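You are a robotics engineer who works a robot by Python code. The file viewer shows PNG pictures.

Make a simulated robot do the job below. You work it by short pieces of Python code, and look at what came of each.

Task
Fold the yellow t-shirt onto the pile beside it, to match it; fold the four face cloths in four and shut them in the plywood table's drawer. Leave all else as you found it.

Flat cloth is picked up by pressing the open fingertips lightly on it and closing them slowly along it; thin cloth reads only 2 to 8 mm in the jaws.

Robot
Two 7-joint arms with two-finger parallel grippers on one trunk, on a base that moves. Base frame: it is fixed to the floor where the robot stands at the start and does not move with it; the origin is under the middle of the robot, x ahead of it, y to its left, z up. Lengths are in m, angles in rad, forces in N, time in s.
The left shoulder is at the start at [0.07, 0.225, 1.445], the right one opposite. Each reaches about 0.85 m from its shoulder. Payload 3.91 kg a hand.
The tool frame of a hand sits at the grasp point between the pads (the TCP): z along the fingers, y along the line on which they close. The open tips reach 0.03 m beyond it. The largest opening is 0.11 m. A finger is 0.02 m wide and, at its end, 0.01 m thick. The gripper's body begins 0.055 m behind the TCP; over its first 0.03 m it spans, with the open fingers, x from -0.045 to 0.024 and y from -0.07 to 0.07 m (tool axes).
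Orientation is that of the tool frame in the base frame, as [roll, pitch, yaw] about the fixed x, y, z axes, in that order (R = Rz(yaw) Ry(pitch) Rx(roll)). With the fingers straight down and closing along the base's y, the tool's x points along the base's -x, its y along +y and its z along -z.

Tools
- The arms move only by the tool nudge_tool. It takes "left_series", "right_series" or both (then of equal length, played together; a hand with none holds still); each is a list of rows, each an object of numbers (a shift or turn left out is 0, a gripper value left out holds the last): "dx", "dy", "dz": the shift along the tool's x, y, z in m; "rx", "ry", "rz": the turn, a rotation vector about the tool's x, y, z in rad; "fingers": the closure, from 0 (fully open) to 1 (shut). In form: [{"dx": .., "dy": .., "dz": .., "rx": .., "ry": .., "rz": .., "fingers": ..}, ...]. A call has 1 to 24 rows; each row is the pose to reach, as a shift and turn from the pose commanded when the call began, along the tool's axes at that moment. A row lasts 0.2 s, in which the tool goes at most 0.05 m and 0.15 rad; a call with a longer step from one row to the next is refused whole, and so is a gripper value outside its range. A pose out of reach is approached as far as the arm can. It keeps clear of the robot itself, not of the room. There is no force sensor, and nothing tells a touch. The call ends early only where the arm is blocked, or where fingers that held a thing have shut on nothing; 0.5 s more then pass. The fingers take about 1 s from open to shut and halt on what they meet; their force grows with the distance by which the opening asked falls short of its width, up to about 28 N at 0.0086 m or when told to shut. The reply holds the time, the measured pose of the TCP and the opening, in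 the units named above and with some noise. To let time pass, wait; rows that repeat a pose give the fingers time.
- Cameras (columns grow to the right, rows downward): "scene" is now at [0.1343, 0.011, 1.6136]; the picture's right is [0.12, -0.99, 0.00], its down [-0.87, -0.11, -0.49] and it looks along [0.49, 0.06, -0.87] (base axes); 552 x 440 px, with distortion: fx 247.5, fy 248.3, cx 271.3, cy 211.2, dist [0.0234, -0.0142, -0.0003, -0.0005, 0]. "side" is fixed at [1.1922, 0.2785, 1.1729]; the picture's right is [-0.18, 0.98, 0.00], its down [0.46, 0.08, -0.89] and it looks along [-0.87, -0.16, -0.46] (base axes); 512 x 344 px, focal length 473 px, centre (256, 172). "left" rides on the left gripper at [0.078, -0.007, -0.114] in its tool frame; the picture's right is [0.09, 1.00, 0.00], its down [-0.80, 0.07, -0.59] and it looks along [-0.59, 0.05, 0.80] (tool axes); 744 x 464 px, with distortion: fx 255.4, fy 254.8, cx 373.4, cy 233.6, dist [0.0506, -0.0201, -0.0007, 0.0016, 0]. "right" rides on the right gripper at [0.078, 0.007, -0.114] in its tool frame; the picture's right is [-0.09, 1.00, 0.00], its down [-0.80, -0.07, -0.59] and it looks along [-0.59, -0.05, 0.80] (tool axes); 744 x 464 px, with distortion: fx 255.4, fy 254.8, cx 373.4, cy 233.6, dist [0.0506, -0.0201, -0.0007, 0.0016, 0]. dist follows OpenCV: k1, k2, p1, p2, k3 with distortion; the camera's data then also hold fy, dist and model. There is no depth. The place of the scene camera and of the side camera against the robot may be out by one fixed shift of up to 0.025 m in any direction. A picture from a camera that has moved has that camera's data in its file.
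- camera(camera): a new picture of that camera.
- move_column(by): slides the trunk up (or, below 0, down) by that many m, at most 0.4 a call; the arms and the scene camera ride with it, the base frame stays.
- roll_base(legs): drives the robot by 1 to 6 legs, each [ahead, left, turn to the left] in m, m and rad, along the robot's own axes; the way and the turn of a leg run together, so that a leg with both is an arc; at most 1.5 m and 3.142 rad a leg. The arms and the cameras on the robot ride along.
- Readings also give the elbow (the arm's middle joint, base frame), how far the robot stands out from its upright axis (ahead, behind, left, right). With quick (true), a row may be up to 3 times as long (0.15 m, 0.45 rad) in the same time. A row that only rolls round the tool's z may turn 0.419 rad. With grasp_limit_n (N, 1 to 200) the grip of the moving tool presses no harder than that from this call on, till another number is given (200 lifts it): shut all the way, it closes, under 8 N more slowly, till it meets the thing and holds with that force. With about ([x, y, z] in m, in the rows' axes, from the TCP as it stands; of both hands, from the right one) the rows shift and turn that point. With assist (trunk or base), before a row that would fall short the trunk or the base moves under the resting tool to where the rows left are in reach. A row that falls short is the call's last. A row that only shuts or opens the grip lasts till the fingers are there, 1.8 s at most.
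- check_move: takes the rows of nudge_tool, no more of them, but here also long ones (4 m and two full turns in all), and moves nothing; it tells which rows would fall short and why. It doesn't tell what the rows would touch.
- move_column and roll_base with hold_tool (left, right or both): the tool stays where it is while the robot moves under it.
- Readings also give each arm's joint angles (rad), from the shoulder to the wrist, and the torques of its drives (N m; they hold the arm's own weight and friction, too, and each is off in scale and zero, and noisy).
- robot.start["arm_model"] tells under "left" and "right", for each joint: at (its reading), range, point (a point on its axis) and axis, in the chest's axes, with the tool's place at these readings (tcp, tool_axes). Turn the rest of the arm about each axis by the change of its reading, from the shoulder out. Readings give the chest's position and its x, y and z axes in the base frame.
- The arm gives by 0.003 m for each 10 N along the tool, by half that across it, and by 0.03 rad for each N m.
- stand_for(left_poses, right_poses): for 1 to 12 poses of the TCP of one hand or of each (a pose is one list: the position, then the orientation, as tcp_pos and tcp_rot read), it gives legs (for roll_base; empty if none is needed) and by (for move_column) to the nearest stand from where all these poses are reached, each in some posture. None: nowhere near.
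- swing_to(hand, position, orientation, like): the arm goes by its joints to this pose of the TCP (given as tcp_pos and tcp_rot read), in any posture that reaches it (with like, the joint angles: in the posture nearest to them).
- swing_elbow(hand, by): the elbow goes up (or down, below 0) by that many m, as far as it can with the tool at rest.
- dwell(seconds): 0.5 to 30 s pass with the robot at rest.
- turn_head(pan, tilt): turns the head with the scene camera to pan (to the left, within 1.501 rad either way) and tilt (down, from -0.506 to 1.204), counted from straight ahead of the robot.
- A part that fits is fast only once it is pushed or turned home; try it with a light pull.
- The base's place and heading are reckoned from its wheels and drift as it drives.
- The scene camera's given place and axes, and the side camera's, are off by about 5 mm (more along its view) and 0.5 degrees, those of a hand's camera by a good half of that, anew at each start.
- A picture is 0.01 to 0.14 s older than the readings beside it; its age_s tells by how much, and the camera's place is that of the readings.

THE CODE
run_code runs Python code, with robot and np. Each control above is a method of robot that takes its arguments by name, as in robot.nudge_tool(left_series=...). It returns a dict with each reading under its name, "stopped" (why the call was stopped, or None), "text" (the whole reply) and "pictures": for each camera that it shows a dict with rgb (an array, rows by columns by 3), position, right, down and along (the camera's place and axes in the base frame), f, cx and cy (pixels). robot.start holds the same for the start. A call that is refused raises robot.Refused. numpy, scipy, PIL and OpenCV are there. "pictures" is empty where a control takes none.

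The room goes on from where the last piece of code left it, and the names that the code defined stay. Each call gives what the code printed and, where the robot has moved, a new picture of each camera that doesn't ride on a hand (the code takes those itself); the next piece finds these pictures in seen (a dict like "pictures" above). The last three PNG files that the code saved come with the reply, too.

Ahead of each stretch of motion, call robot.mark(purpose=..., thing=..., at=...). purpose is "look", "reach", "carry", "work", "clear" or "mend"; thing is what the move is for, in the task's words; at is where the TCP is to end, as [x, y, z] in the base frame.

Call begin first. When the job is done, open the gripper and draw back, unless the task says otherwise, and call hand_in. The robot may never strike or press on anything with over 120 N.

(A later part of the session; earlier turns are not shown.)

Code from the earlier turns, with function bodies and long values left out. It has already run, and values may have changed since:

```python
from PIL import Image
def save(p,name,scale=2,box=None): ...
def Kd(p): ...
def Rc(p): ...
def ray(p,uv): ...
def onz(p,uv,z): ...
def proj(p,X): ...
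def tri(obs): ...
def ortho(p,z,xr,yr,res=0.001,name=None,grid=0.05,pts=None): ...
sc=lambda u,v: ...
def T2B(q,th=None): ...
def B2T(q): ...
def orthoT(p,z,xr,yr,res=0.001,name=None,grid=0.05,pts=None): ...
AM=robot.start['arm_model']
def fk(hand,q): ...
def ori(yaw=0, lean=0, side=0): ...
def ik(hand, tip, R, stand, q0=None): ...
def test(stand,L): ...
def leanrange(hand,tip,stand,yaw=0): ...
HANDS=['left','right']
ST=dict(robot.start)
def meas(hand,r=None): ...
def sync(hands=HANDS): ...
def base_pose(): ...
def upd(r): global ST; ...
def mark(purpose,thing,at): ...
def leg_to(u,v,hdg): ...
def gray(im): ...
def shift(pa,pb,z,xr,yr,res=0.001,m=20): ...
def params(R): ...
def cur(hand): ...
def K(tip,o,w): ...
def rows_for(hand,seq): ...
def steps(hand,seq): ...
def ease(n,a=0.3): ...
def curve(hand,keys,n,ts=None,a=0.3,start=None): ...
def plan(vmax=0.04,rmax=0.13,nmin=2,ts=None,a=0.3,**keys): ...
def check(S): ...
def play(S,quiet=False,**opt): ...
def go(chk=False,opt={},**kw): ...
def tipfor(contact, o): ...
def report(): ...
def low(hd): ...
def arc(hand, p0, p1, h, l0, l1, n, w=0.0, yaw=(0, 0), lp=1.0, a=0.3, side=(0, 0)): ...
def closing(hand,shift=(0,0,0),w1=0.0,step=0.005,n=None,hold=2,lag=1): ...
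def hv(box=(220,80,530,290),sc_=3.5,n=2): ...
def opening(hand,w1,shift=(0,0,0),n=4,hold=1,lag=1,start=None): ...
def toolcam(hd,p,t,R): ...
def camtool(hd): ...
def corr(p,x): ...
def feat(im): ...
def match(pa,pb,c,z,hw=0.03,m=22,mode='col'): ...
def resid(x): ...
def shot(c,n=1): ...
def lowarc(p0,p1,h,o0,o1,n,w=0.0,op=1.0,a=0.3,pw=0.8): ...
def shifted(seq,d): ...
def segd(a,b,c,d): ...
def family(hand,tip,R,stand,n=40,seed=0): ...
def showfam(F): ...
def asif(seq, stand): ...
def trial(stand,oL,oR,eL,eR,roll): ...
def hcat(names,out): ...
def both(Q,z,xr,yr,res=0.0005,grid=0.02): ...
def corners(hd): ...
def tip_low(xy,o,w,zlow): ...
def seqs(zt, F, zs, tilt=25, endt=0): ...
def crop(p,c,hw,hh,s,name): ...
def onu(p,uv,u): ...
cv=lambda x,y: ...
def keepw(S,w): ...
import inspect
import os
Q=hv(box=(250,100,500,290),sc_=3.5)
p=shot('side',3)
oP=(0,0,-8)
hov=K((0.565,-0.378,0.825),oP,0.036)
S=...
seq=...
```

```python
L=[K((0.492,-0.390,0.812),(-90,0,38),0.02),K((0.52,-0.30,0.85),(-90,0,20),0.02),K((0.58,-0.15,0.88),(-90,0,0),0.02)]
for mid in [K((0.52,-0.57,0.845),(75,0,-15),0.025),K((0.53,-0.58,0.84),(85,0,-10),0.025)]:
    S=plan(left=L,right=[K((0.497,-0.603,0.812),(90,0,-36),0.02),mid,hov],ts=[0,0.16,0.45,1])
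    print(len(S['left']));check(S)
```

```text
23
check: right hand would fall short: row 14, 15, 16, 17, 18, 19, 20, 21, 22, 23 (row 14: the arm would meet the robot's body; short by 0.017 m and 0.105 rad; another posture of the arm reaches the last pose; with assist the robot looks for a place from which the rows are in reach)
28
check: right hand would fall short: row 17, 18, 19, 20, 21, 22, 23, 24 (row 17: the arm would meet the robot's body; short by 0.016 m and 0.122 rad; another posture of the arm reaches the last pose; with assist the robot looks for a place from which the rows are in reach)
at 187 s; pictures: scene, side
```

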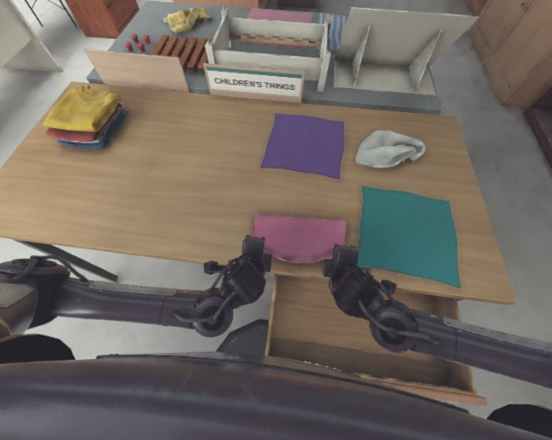

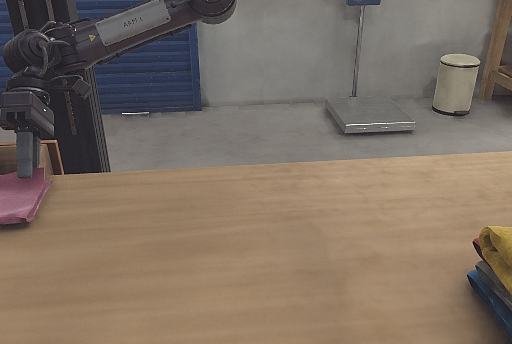

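```python
b=base_pose();print(AM['right']['range'])
def follow(hand,seq,stand=None,q0=None,verbose=True):
    stand=base_pose() if stand is None else stand
    q=np.array(ST[hand+'_joint angles']) if q0 is None else q0
    for k in seq:
        R=ori(*k[3:6]);e,a,q,W=ik(hand,k[:3],R,stand,q)
        tcp=k[:3]-0.03*R[:,2];cam=tcp+R@[0.08,0,-0.12]
        if verbose: print(np.round(k[:6],3),'e %.3f a %.2f'%(e,a),np.round(q,2),'elb',np.round(W[3],2),'cf %.3f'%segd(cam,cam,W[3],W[4]))
    return q
def seqR(yaw):
    s=1 if yaw==0 else -1
    return [K((0.497,-0.603,0.812),(90,0,-36),0.02),K((0.53,-0.52,0.85),((90+yaw)/2,0,-10),0.025),K((0.565,-0.378,0.825),(yaw,0,-8*s),0.036),K((0.565,-0.378,0.781),(yaw,0,-8*s),0.036),K((0.565,-0.5,0.87),(yaw,0,15*s),0.0),K((0.565,-0.61,0.803),(yaw,0,38*s),0.0),K((0.575,-0.62,0.781),(yaw,0,10*s),0.04),K((0.575,-0.56,0.95),(yaw,0,0),0.0),K((0.365,-0.50,0.95),(yaw,0,0),0.0),K((0.365,-0.48,0.79),(yaw,0,0),0.0),K((0.365,-0.56,0.72),(yaw,0,20*s),0.0),K((0.365,-0.62,0.665),(yaw,0,35*s),0.0)]
for yaw,z in [(0,1.287),(180,1.287),(0,1.42)]:
    print('yaw',yaw,'z',z);follow('right',seqR(yaw),[b[0],b[1],b[2],z])
```

```text
[[-1.15192, 2.96706], [-0.40143, 2.56563], [-2.56563, 2.56563], [0.03491, 2.51327], [-1.46608, 1.46608], [-2.00713, 2.00713], [-3.00197, 3.00197]]
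yaw 0 z 1.287
[  0.497  -0.603   0.812  90.      0.    -36.   ] e 0.000 a 0.00 [ 0.43  0.97 -1.64  2.15  0.62 -1.12 -0.53] elb [ 0.28 -0.92  1.12] cf 0.113
[  0.53  -0.52   0.85  45.     0.   -10.  ] e 0.000 a 0.00 [ 0.28  0.32 -1.04  1.87  0.84 -1.88 -0.59] elb [ 0.3  -0.76  1.01] cf 0.056
[ 0.565 -0.378  0.825  0.     0.    -8.   ] e 0.000 a 0.00 [ 0.47 -0.22 -1.06  1.17  1.01 -1.85  0.02] elb [ 0.34 -0.6   1.03] cf 0.050
[ 0.565 -0.378  0.781  0.     0.    -8.   ] e 0.000 a 0.00 [ 0.38 -0.29 -0.95  1.05  0.94 -1.66  0.02] elb [ 0.32 -0.58  1.03] cf 0.063
[ 0.565 -0.5    0.87   0.     0.    15.   ] e 0.000 a 0.00 [ 0.12 -0.02 -0.52  1.79  0.95 -1.9  -0.38] elb [ 0.26 -0.67  0.99] cf 0.046
[ 0.565 -0.61   0.803  0.     0.    38.   ] e 0.000 a 0.00 [ 0.13 -0.34  0.36  1.59  0.85 -1.93 -1.15] elb [ 0.26 -0.59  1.01] cf 0.085
[ 0.575 -0.62   0.781  0.     0.    10.   ] e 0.000 a 0.00 [ 0.05 -0.08 -0.18  1.6   1.   -1.69 -0.81] elb [ 0.24 -0.65  0.99] cf 0.078
[ 0.575 -0.56   0.95   0.     0.     0.   ] e 0.016 a 0.14 [ 0.06 -0.02 -0.32  2.02  0.   -1.96  0.32] elb [ 0.24 -0.67  0.99] cf 0.032
[ 0.365 -0.5    0.95   0.     0.     0.   ] e 0.018 a 0.09 [-0.29  0.31 -0.81  2.46 -0.   -1.96  0.86] elb [ 0.14 -0.76  1.  ] cf 0.068
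[ 0.365 -0.48   0.79   0.     0.     0.   ] e 0.000 a 0.00 [-0.27  0.33 -0.87  2.06  0.   -1.64  0.91] elb [ 0.14 -0.76  1.01] cf 0.093
[ 0.365 -0.56   0.72   0.     0.    20.   ] e 0.000 a 0.00 [-0.47  0.45 -0.28  1.93 -1.   -0.88  1.41] elb [ 0.1  -0.81  1.04] cf 0.147
[ 0.365 -0.62   0.665  0.     0.    35.   ] e 0.000 a 0.00 [-0.44  0.51 -0.12  1.57 -1.06 -0.37  1.16] elb [ 0.11 -0.83  1.04] cf 0.157
yaw 180 z 1.287
[  0.497  -0.603   0.812  90.      0.    -36.   ] e 0.000 a 0.00 [ 0.43  0.97 -1.64  2.15  0.62 -1.12 -0.53] elb [ 0.28 -0.92  1.12] cf 0.113
[  0.53  -0.52   0.85 135.     0.   -10.  ] e 0.000 a 0.00 [-0.15  0.04 -0.46  2.    0.24 -1.69 -2.13] elb [ 0.18 -0.69  0.99] cf 0.151
[  0.565  -0.378   0.825 180.      0.      8.   ] e 0.000 a 0.00 [ 0.33 -0.2  -0.78  1.32 -0.02 -1.8  -2.33] elb [ 0.31 -0.61  1.02] cf 0.153
[  0.565  -0.378   0.781 180.      0.      8.   ] e 0.000 a 0.00 [ 0.33 -0.2  -0.79  1.2  -0.02 -1.68 -2.32] elb [ 0.31 -0.61  1.02] cf 0.157
[  0.565  -0.5     0.87  180.      0.    -15.   ] e 0.000 a 0.00 [-0.04 -0.28 -0.16  1.86 -0.11 -1.82 -2.89] elb [ 0.21 -0.59  1.  ] cf 0.163
[  0.565  -0.61    0.803 180.      0.    -38.   ] e 0.050 a 0.06 [ 0.59 -0.35  1.33  1.09 -1.42 -1.96 -2.66] elb [ 0.37 -0.6   1.05] cf 0.125
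[  0.575  -0.62    0.781 180.      0.    -10.   ] e 0.000 a 0.00 [ 0.17 -0.3   0.48  1.51 -1.42 -1.76 -2.16] elb [ 0.27 -0.6   1.  ] cf 0.149
[  0.575  -0.56    0.95  180.      0.      0.   ] e 0.016 a 0.14 [ 0.06 -0.02 -0.32  2.02 -0.   -1.96 -2.82] elb [ 0.24 -0.67  0.99] cf 0.170
[  0.365  -0.5     0.95  180.      0.      0.   ] e 0.018 a 0.09 [-0.29  0.31 -0.81  2.46 -0.   -1.96 -2.28] elb [ 0.14 -0.76  1.  ] cf 0.150
[  0.365  -0.48    0.79  180.      0.      0.   ] e 0.000 a 0.00 [-0.27  0.33 -0.87  2.06  0.   -1.64 -2.24] elb [ 0.14 -0.76  1.01] cf 0.156
[  0.365  -0.56    0.72  180.      0.    -20.   ] e 0.000 a 0.00 [-0.47  0.45 -0.28  1.93 -1.   -0.88 -1.73] elb [ 0.1  -0.81  1.04] cf 0.160
[  0.365  -0.62    0.665 180.      0.    -35.   ] e 0.000 a 0.00 [-0.44  0.51 -0.12  1.57 -1.06 -0.37 -1.99] elb [ 0.11 -0.83  1.04] cf 0.170
yaw 0 z 1.42
[  0.497  -0.603   0.812  90.      0.    -36.   ] e 0.000 a 0.00 [ 0.33  0.75 -1.65  1.68  0.56 -0.87 -0.39] elb [ 0.28 -0.87  1.2 ] cf 0.126
[  0.53  -0.52   0.85  45.     0.   -10.  ] e 0.000 a 0.00 [ 0.02  0.15 -0.78  1.54  0.46 -1.45 -0.45] elb [ 0.23 -0.71  1.12] cf 0.088
[ 0.565 -0.378  0.825  0.     0.    -8.   ] e 0.000 a 0.00 [ 0.34 -0.35 -0.76  0.79  0.49 -1.35  0.35] elb [ 0.31 -0.57  1.16] cf 0.090
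[ 0.565 -0.378  0.781  0.     0.    -8.   ] e 0.000 a 0.00 [ 0.44 -0.35 -0.77  0.56  0.07 -1.21  0.76] elb [ 0.34 -0.57  1.18] cf 0.111
[ 0.565 -0.5    0.87   0.     0.    15.   ] e 0.000 a 0.00 [-0.05 -0.22 -0.07  1.51 -0.31 -1.46  0.37] elb [ 0.21 -0.61  1.13] cf 0.083
[ 0.565 -0.61   0.803  0.     0.    38.   ] e 0.000 a 0.00 [ 0.26 -0.3   0.91  1.08 -0.73 -1.48 -0.07] elb [ 0.29 -0.61  1.14] cf 0.077
[ 0.575 -0.62   0.781  0.     0.    10.   ] e 0.000 a 0.00 [ 0.03 -0.09  0.1   1.24 -0.28 -1.27  0.17] elb [ 0.24 -0.66  1.12] cf 0.093
[ 0.575 -0.56   0.95   0.     0.     0.   ] e 0.000 a 0.00 [ 0.02 -0.05 -0.25  1.73 -0.21 -1.77  0.46] elb [ 0.23 -0.66  1.12] cf 0.065
[ 0.365 -0.5    0.95   0.     0.     0.   ] e 0.000 a 0.00 [-0.36  0.32 -0.74  2.17 -0.16 -1.7   0.95] elb [ 0.12 -0.76  1.14] cf 0.092
[ 0.365 -0.48   0.79   0.     0.     0.   ] e 0.000 a 0.00 [-0.21  0.29 -0.89  1.63 -0.06 -1.28  0.97] elb [ 0.16 -0.75  1.13] cf 0.115
[ 0.365 -0.56   0.72   0.     0.    20.   ] e 0.000 a 0.00 [-0.29  0.42 -0.53  1.42 -0.6  -0.63  1.09] elb [ 0.14 -0.8   1.15] cf 0.148
[ 0.365 -0.62   0.665  0.     0.    35.   ] e 0.000 a 0.00 [-0.08  0.42 -0.49  0.85 -0.81 -0.08  0.89] elb [ 0.2  -0.8   1.14] cf 0.162
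at 187 s; pictures: none, as the robot has not moved
```

```python
ps=robot.start['pictures']['scene']
Image.fromarray(ps['rgb']).resize((1104,880),Image.LANCZOS).save('start.png')
Q={c:shot(c,2) for c in HANDS}
I=Image.new('RGB',(744*2,464));I.paste(Image.fromarray(Q['left']['rgb']).rotate(180),(0,0));I.paste(Image.fromarray(Q['right']['rgb']).rotate(180),(744,0));I.save('hands.png')
print([k for k in ST.keys()]); print(ST['text'])
print(sorted(os.listdir('.')))
```

```text
['stopped', 'text', 't', 'left_tcp_pos', 'left_tcp_rot', 'left_gripper_width', 'left_joint angles', 'left_joint torques', 'left_elbow', 'right_tcp_pos', 'right_tcp_rot', 'right_gripper_width', 'right_joint angles', 'right_joint torques', 'right_elbow', 'trunk travel left (down, up)', 'robot x, y, heading', 'stands out', 'chest position', 'chest axes', 'head pan, tilt', 'pictures', 'arm_model', 'left hand out of reach, approached as far as the arm can', "left joints allow a turn about the tool's z of", "right joints allow a turn about the tool's z of", 'stopped in row 18 (left hand)']
t: 186.6
left_tcp_pos: [0.5974, -0.2331, 0.8245]
left_tcp_rot: [2.477, 0.0, 1.859]
left_gripper_width: 0.0204
left_joint angles: [0.424, 0.634, -1.646, 1.951, 0.901, -1.203, -0.801]
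left_joint torques: [6.7, 0.08, 4.54, 6.43, 0.39, 0.54, -0.1]
left_elbow: [0.322, 0.019, 1.056]
right_tcp_pos: [0.6616, -0.4344, 0.8243]
right_tcp_rot: [-2.478, 0.0, -1.283]
right_gripper_width: 0.0198
right_joint angles: [0.428, 0.929, -1.573, 2.066, 0.525, -1.079, -0.475]
right_joint torques: [7.06, 4.07, 4.11, 6.19, 0.7, 0.2, 0.07]
right_elbow: [0.536, -0.794, 1.109]
left joints allow a turn about the tool's z of: [5.061, -4.014]
right joints allow a turn about the tool's z of: [4.712, -4.189]
trunk travel left (down, up): [-0.783, 0.157]
robot x, y, heading: [0.2623, -0.3979, 0.286]
stands out: [0.41, 0.26, 0.45, 0.52]
chest position: [0.2668, -0.4005, 1.2872]
chest axes: [[0.96, 0.2798, -0.0024], [-0.2798, 0.96, 0.0004], [0.0024, 0.0003, 1.0]]
head pan, tilt: [0.12, 1.056]
['.link', '.mark', '.new', '.shown', 'a.png', 'ab.png', 'b.png', 'c.png', 'cal0.png', 'cal1.png', 'hands.png', 'left.png', 'now.json', 'o_right.png', 'o_scene.png', 'o_side.png', 'pics', 'printed.txt', 'right.png', 'scene.png', 'side.png', 'start.png']
at 187 s; pictures: start.png, hands.png
```

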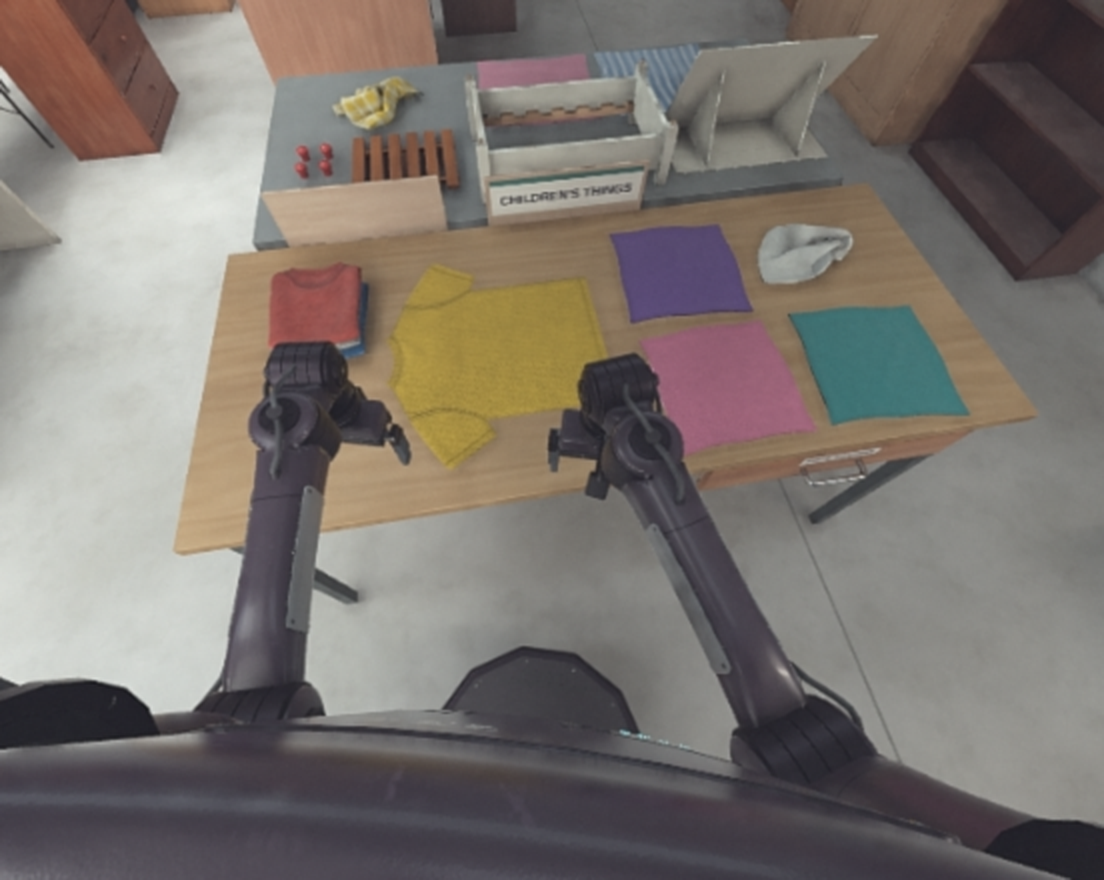

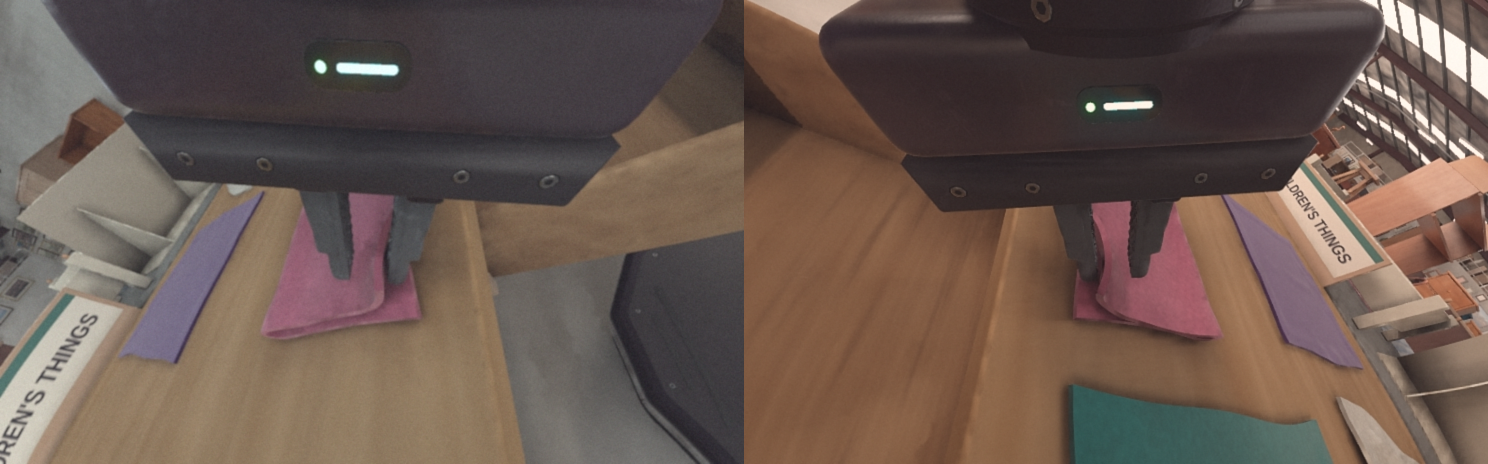

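```python
S=plan(left=[K((0.492,-0.392,0.811),(-90,0,37),0.02),K((0.54,-0.385,0.85),(-90,0,22),0.024),K((0.735,-0.352,0.845),(-90,0,-5),0.029)],
       right=[K((0.497,-0.603,0.811),(90,0,-37),0.02),K((0.545,-0.595,0.85),(90,0,-22),0.024),K((0.735,-0.562,0.845),(90,0,5),0.029)],ts=[0,0.2,0.48,1],nmin=14)
print(len(S['left']));r=check(S)
if 'every row' in r['text']:
    mark('clear','pink face cloth',(0.735,-0.352,0.875));play(S)
    p=shot('scene',3);orthoT(p,0.785,(0.42,1.12),(-1.05,-0.3),0.0007,'o_scene.png',0.05)
```

```text
14
check: every row is in reach
t 190.2 stopped None base [ 0.1392 -0.4557 -0.0707  1.287 ]
  left tip [ 0.7348 -0.3526  0.8453] err mm [-0.2 -0.6  0.3] rot err [ 0.     0.005 -0.004] w 0.0274
     q [ 0.623 -0.134 -0.218  1.018  0.251 -1.744 -1.567] tau [16.11 -3.02 -0.21  7.66 -0.01  0.11 -0.04] elbow [ 0.3994 -0.2791  1.058 ]
  right tip [ 0.7351 -0.5625  0.8445] err mm [ 0.1 -0.5 -0.5] rot err [-0.005  0.    -0.005] w 0.0277
     q [ 0.675 -0.141 -0.019  0.929 -0.651 -1.726 -0.81 ] tau [18.2  -2.37 -0.47  7.73 -0.09 -0.02  0.08] elbow [ 0.4104 -0.642   1.068 ]
at 190 s; pictures: scene, side, o_scene.png
```

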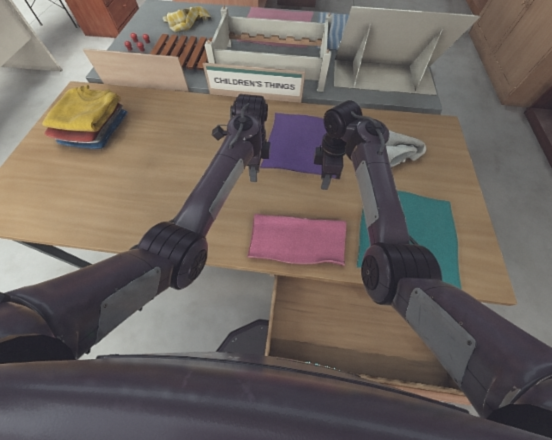

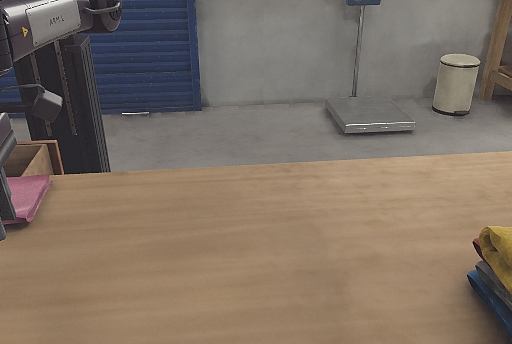

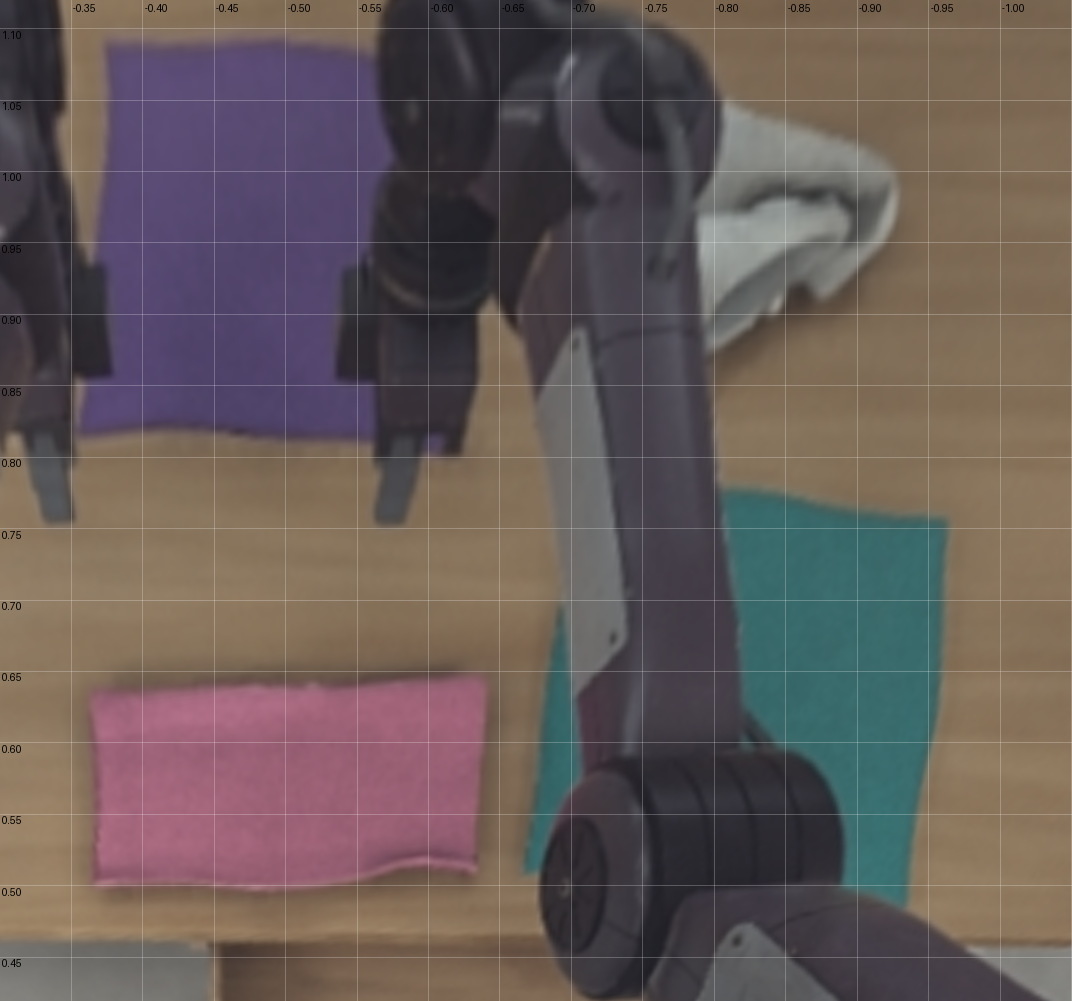

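```python
leg=leg_to(0.142,-0.782,-4.5);print(leg)
mark('reach','teal face cloth',(0.745,-0.725,0.875))
r=robot.roll_base(legs=[leg]);upd(r);sync();report()
p=shot('scene',3);orthoT(p,0.785,(0.42,1.12),(-1.1,-0.3),0.0007,'o_scene.png',0.05)
Q={c:shot(c,2) for c in HANDS};both(Q,0.784,(0.46,0.84),(-1.0,-0.62),res=0.0005)
```

```text
[0.01582325866618448, -0.32596858927126116, -0.0773058190126748]
t 192.7 stopped None base [ 0.1421 -0.7898 -5.1127  1.2869]
  left tip [ 0.743  -0.7311  0.844 ] err mm [0. 0. 0.] rot err [0. 0. 0.] w 0.0274
     q [ 0.62  -0.133 -0.218  1.019  0.251 -1.74  -1.567] tau [17.55 -4.55 -0.11  7.26 -0.08  0.14 -0.06] elbow [ 0.4151 -0.6298  1.057 ]
  right tip [ 0.7248 -0.9406  0.8446] err mm [0. 0. 0.] rot err [0. 0. 0.] w 0.0277
     q [ 0.675 -0.143 -0.019  0.93  -0.653 -1.726 -0.81 ] tau [18.25 -1.61 -0.55  7.52 -0.21  0.    0.1 ] elbow [ 0.3947 -0.9928  1.068 ]
at 193 s; pictures: scene, side, o_scene.png, ab.png
```

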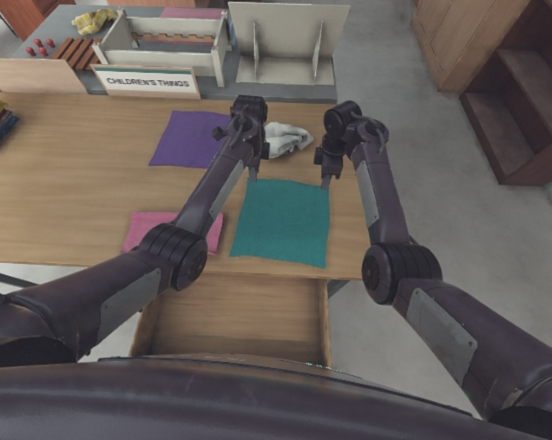

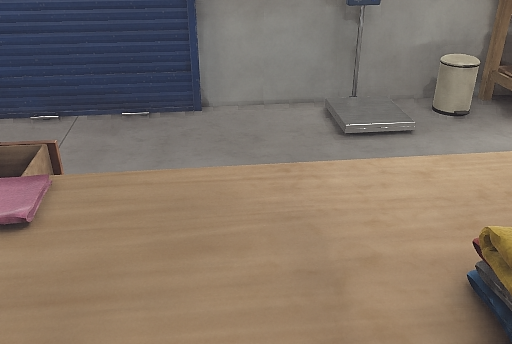

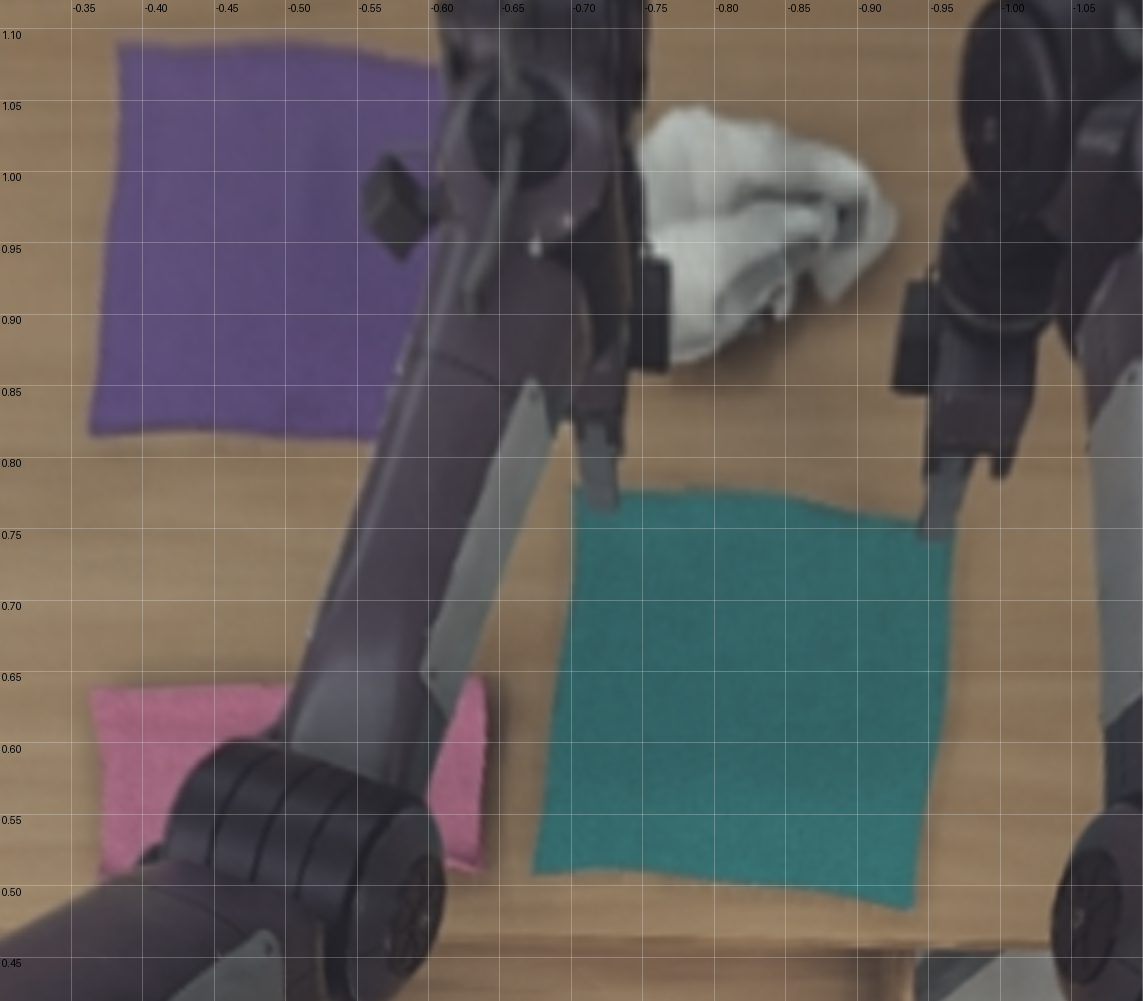

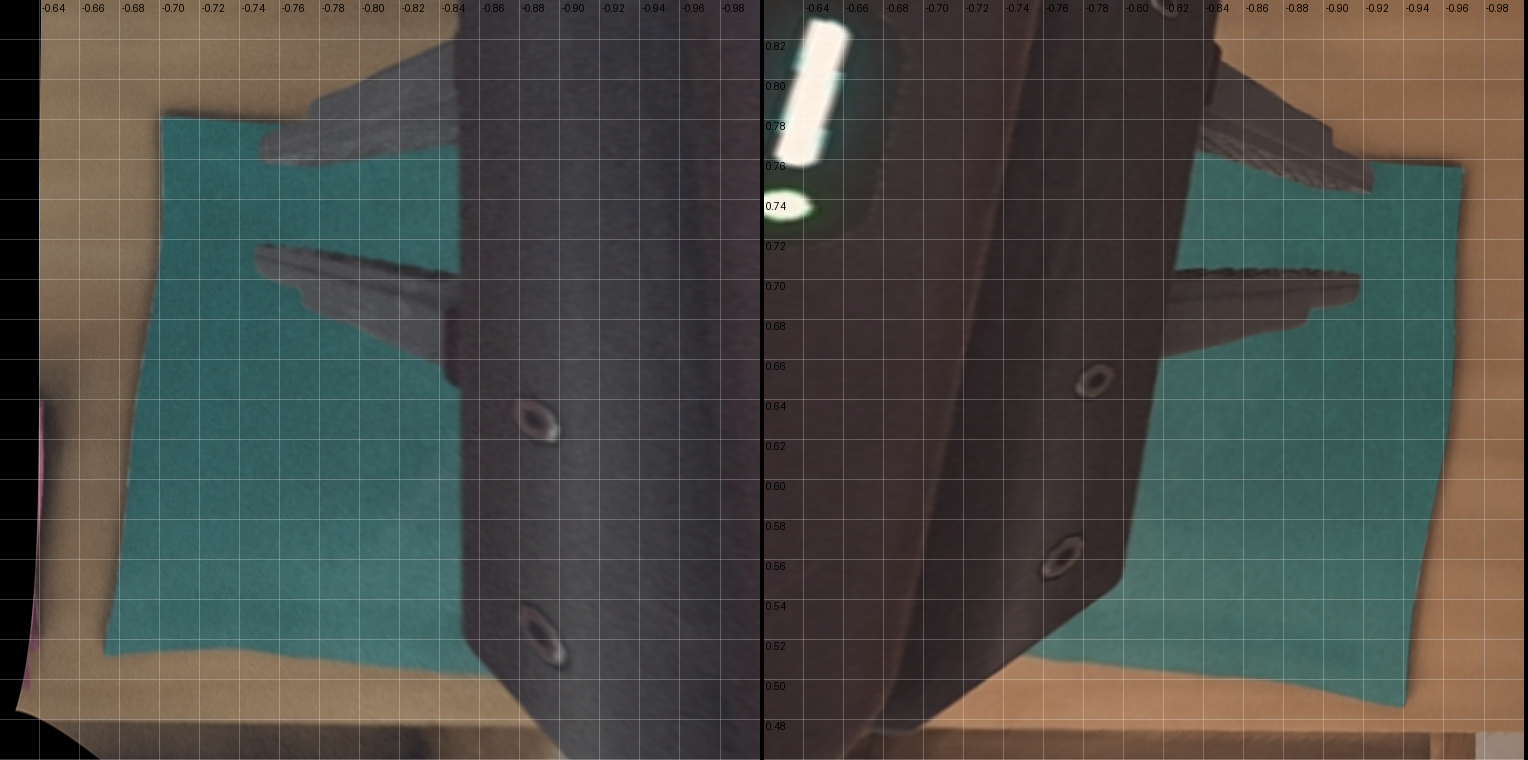

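```python
oL=(-93,0,-5);oR=(85,0,5);w=0.028
pL=tip_low((0.769,-0.731),oL,w,0.7782);pR=tip_low((0.747,-0.940),oR,w,0.7782)
S=plan(left=[K(pL+[-0.002,0,0.02],oL,w),K(pL,oL,w)],right=[K(pR+[-0.002,0,0.02],oR,w),K(pR,oR,w)],ts=[0,0.55,1],nmin=6,a=0.4)
r=check(S)
if 'every row' in r['text']:
    mark('reach','teal face cloth',pL+[0,0,0.03]);play(S)
    print([corners(hd) for hd in HANDS])
    Q=hv(box=(250,100,500,290),sc_=3.5)
```

```text
check: every row is in reach
t 194.2 stopped None base [ 0.1422 -0.7903 -5.1127  1.2872]
  left tip [ 0.7695 -0.7331  0.7819] err mm [ 0.5 -2.1  1.8] rot err [ 0.002 -0.002 -0.006] w 0.0276
     q [ 0.785 -0.173 -0.113  0.578  0.19  -1.456 -1.522] tau [16.78 -3.52  0.2   5.98 -0.17  0.32 -0.04] elbow [ 0.4485 -0.6438  1.093 ]
  right tip [ 0.7486 -0.9424  0.7822] err mm [ 1.6 -2.4  2.1] rot err [ 0.002 -0.004 -0.   ] w 0.0279
     q [ 0.857 -0.101 -0.175  0.476 -0.485 -1.396 -0.911] tau [16.74 -1.72  0.16  5.96  0.11  0.09  0.11] elbow [ 0.4306 -1.0055  1.107 ]
[[np.float64(0.78), np.float64(0.7831)], [np.float64(0.7833), np.float64(0.7804)]]
at 194 s; pictures: scene, side, hands.png
```

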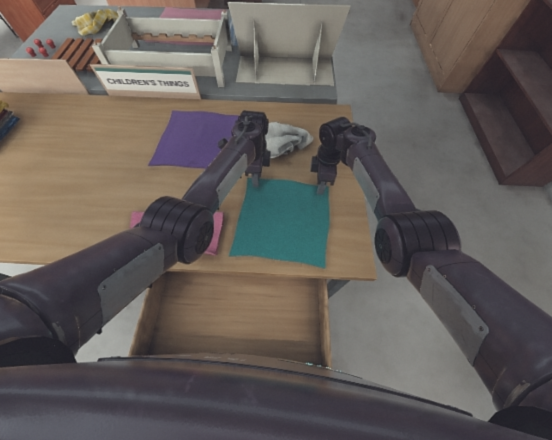

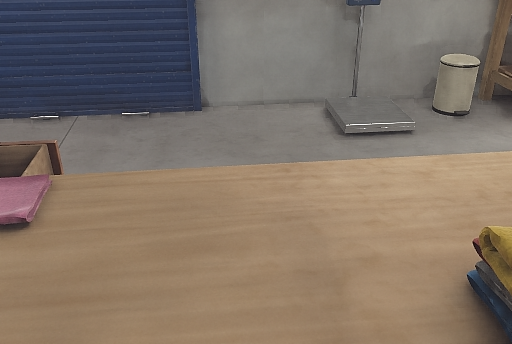

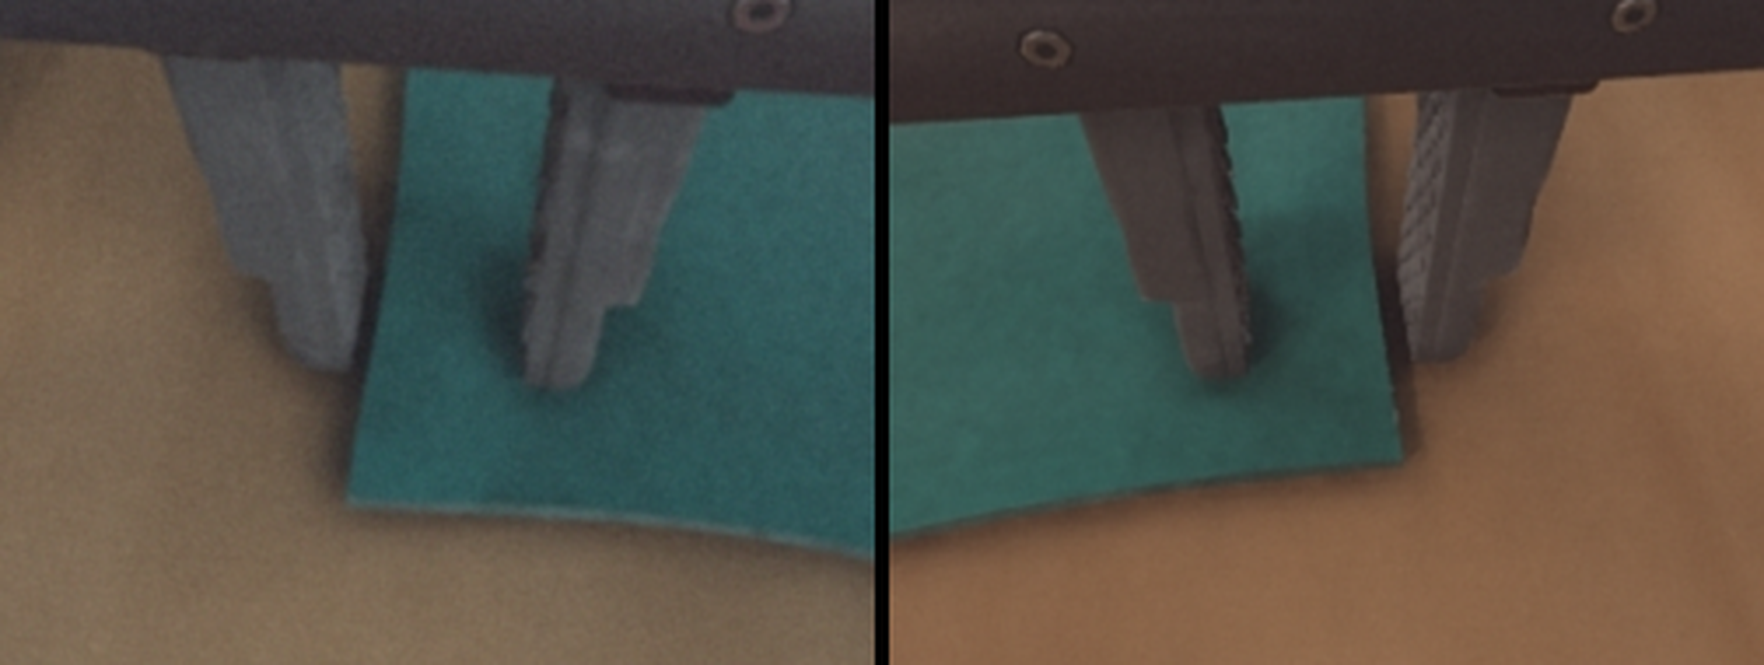

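```python
mark('work','teal face cloth',pL+[-0.011,0,0.03])
d=np.array([-np.cos(np.radians(4)),np.sin(np.radians(4)),0])*0.0115
S={hd:closing(hd,shift=d,n=5,lag=1.1) for hd in HANDS}
play(S)
Q=hv(box=(250,100,500,290),sc_=3.5)
both(Q,0.784,(0.46,0.84),(-1.0,-0.62),res=0.0005)
```

```text
t 196.2 stopped None base [ 0.1423 -0.7902 -5.1127  1.287 ]
  left tip [ 0.7593 -0.7331  0.7828] err mm [ 1.8 -3.   2.7] rot err [ 0.004 -0.006 -0.004] w 0.0042
     q [ 0.714 -0.166 -0.143  0.696  0.209 -1.501 -1.527] tau [15.09 -2.44  0.17  5.17 -0.03 -0.19 -0.11] elbow [ 0.4338 -0.6405  1.077 ]
  right tip [ 0.7381 -0.9412  0.7833] err mm [ 2.5 -2.   3.2] rot err [ 0.003 -0.006 -0.   ] w 0.0032
     q [ 0.78  -0.093 -0.157  0.607 -0.545 -1.45  -0.862] tau [15.3  -1.23  0.39  4.75 -0.14 -0.43  0.11] elbow [ 0.4165 -1.0076  1.089 ]
at 196 s; pictures: scene, side, hands.png, ab.png
```

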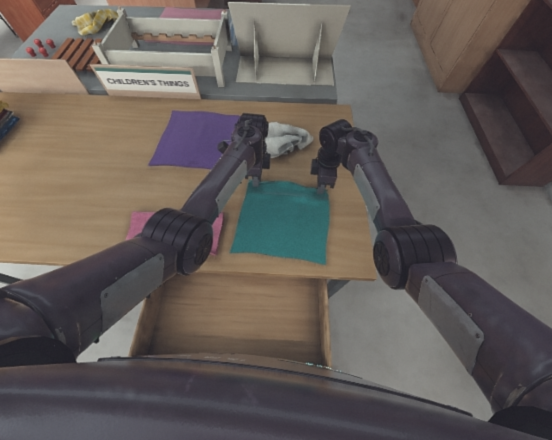

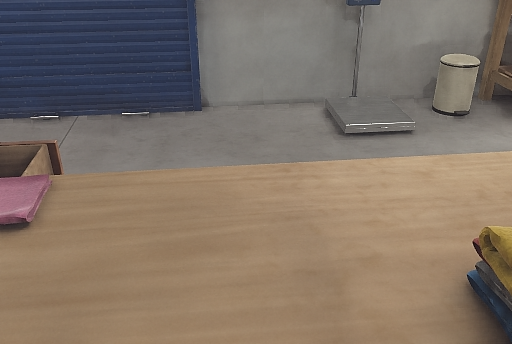

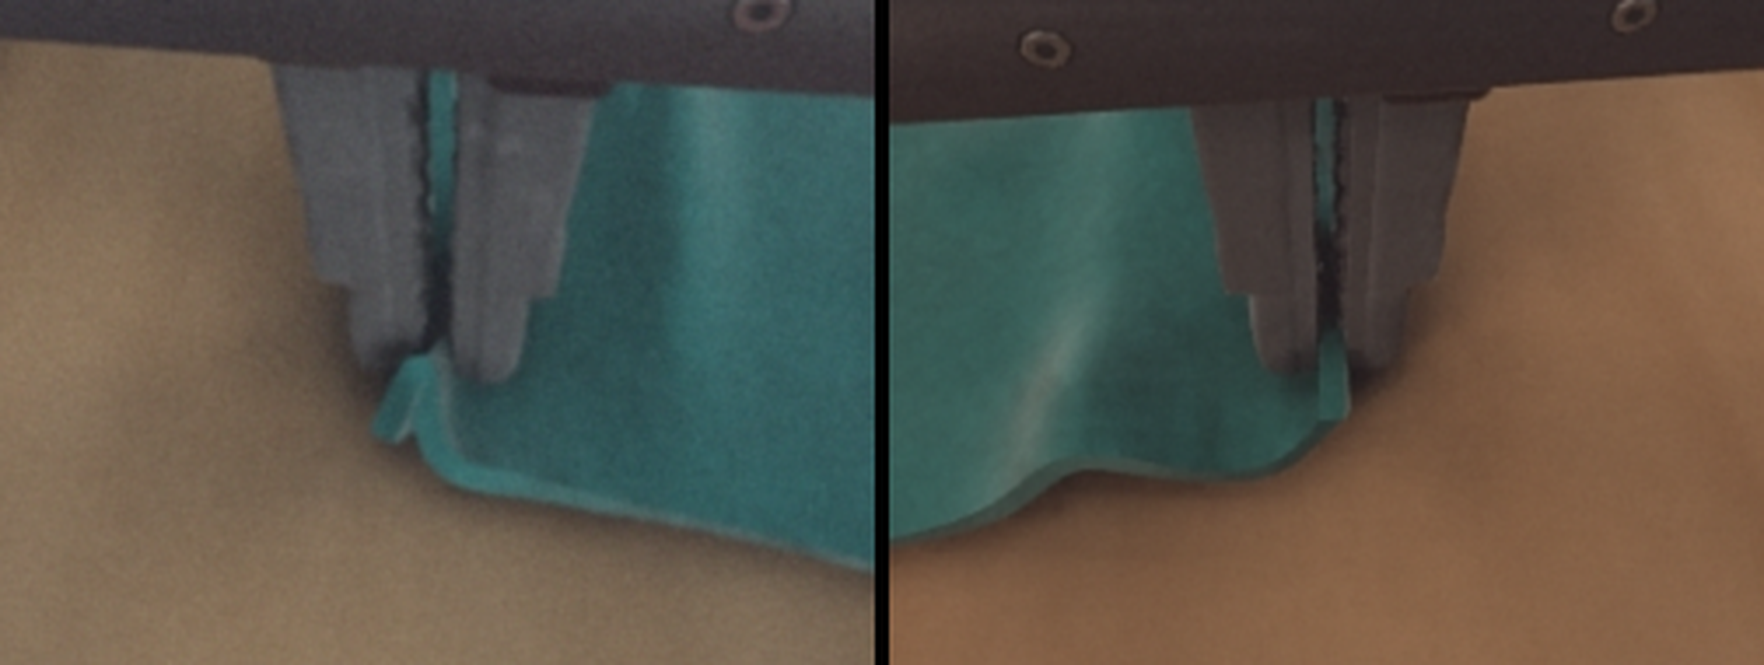

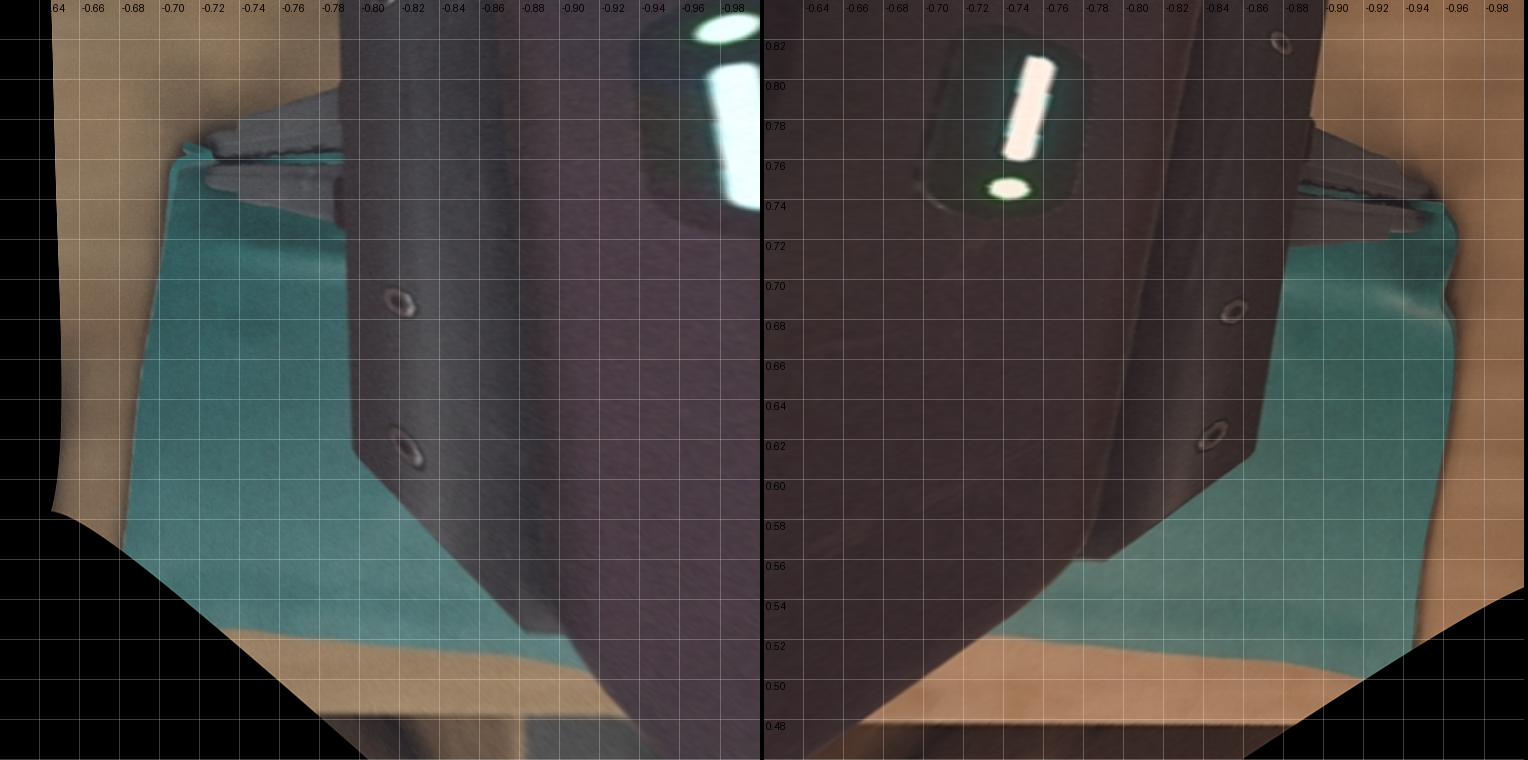

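```python
eL=np.array([0.547,-0.706,0.797]);eR=np.array([0.523,-0.914,0.797])
S={'left':lowarc(cur('left')[:3],eL,0.075,oL,(-94,0,38),16),'right':lowarc(cur('right')[:3],eR,0.075,oR,(84,0,-38),16)}
print([steps(hd,S[hd]) for hd in HANDS]);r=check(S)
if 'every row' in r['text']:
    mark('work','teal face cloth',eL+[-0.018,0,0.024]);play(S)
    Q=hv(box=(200,80,550,310),sc_=2.5)
    both(Q,0.785,(0.46,0.70),(-0.98,-0.62),res=0.0005)
```

```text
[(np.float64(0.020345626516270615), np.float64(0.06077399273385943)), (np.float64(0.020467321812409643), np.float64(0.060773992733859396))]
check: every row is in reach
t 199.9 stopped None base [ 0.1422 -0.7903 -5.1127  1.2869]
  left tip [ 0.5464 -0.7075  0.7975] err mm [-0.6 -1.5  0.5] rot err [-0.004  0.002  0.002] w 0.004
     q [-0.178  0.553 -0.935  2.     0.768 -0.96  -1.227] tau [ 2.94  1.43  2.58  7.35  0.48  0.6  -0.12] elbow [ 0.21   -0.4235  1.025 ]
  right tip [ 0.523  -0.9158  0.7972] err mm [ 0.  -1.8  0.2] rot err [ 0.002  0.001 -0.004] w 0.0031
     q [ 0.803  0.749 -1.92   2.009  0.316 -1.25  -0.03 ] tau [ 8.9   2.88  5.06  5.59  0.62 -0.32  0.07] elbow [ 0.3345 -1.2222  1.121 ]
at 200 s; pictures: scene, side, hands.png, ab.png
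```

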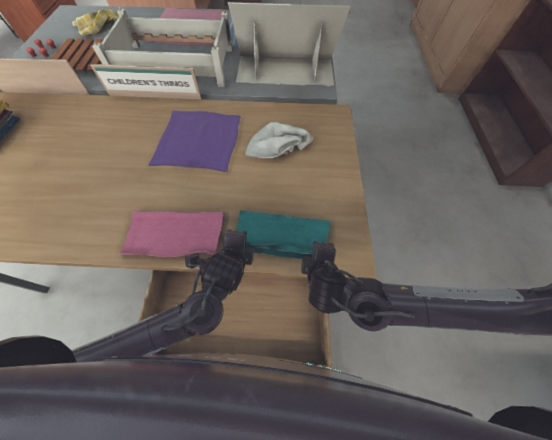

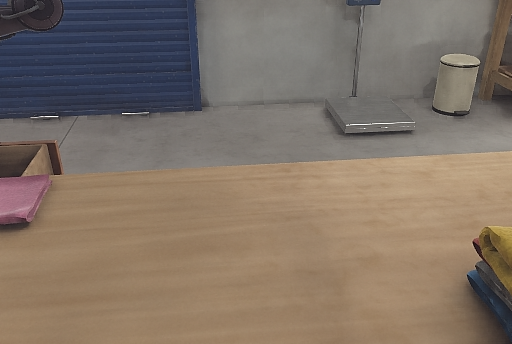

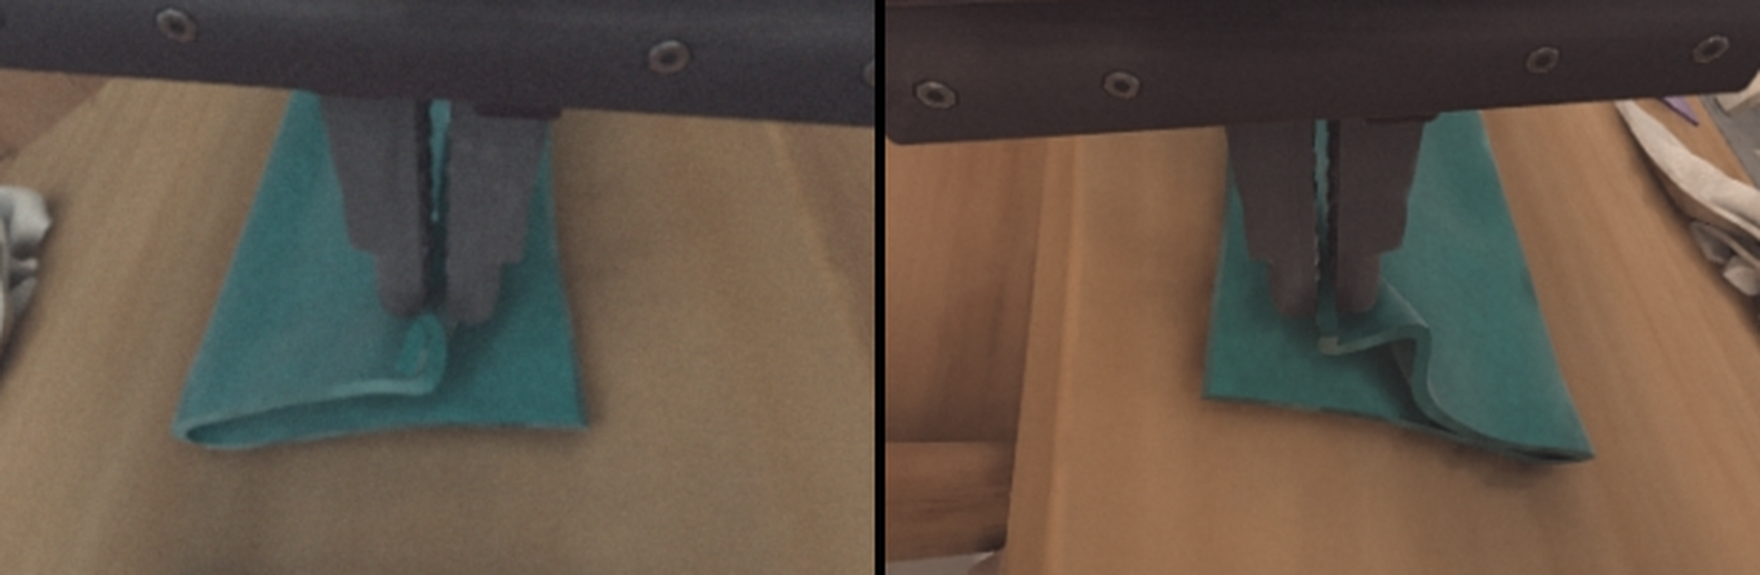

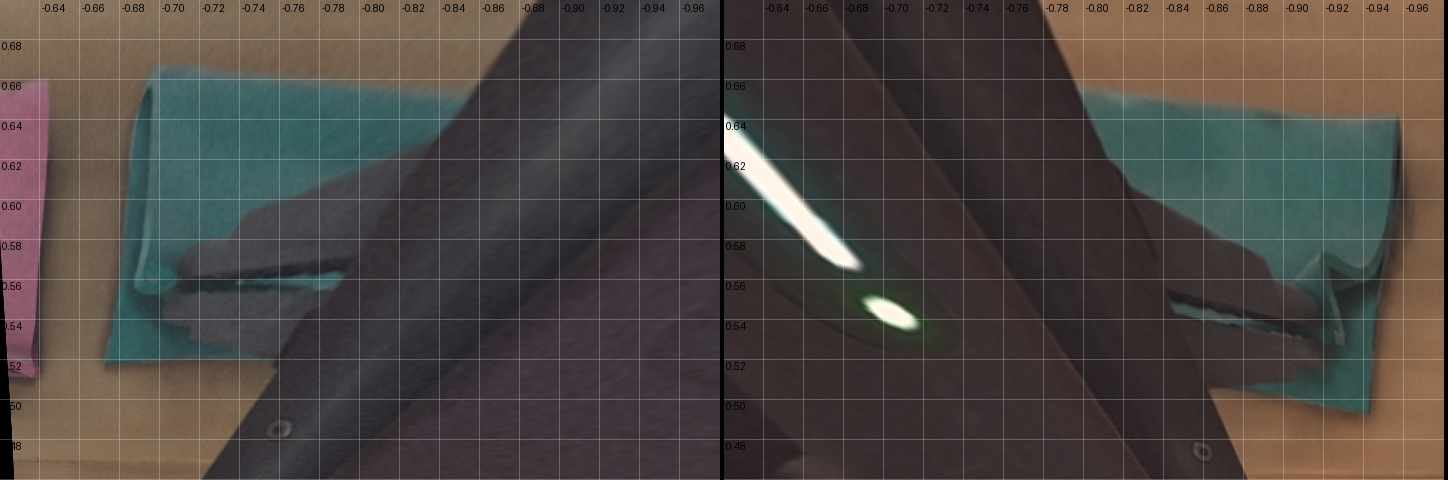

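```python
S=plan(left=[K(eL+[-0.010,0.002,0],(-94,0,38),0)],right=[K(eR+[-0.017,0.001,0],(84,0,-38),0)],nmin=3)
mark('work','teal face cloth',eL+[-0.028,0,0.024]);play(S)
Q=hv(box=(200,80,550,310),sc_=2.5)
both(Q,0.785,(0.46,0.70),(-0.98,-0.62),res=0.0005)
```

```text
t 200.8 stopped None base [ 0.1422 -0.7903 -5.1127  1.2869]
  left tip [ 0.5367 -0.7059  0.7973] err mm [-0.3 -1.9  0.3] rot err [-0.002  0.004  0.002] w 0.004
     q [-0.192  0.565 -0.955  2.014  0.801 -0.951 -1.239] tau [ 2.91  1.26  3.31  6.81  0.43  0.67 -0.05] elbow [ 0.206  -0.4192  1.028 ]
  right tip [ 0.5058 -0.9145  0.7974] err mm [-0.2 -1.5  0.4] rot err [ 0.002  0.003 -0.002] w 0.0031
     q [ 0.866  0.728 -2.046  2.037  0.41  -1.278 -0.028] tau [ 8.15  2.97  4.47  5.12  0.69 -0.45  0.03] elbow [ 0.3458 -1.2192  1.127 ]
at 201 s; pictures: scene, side, hands.png, ab.png
```

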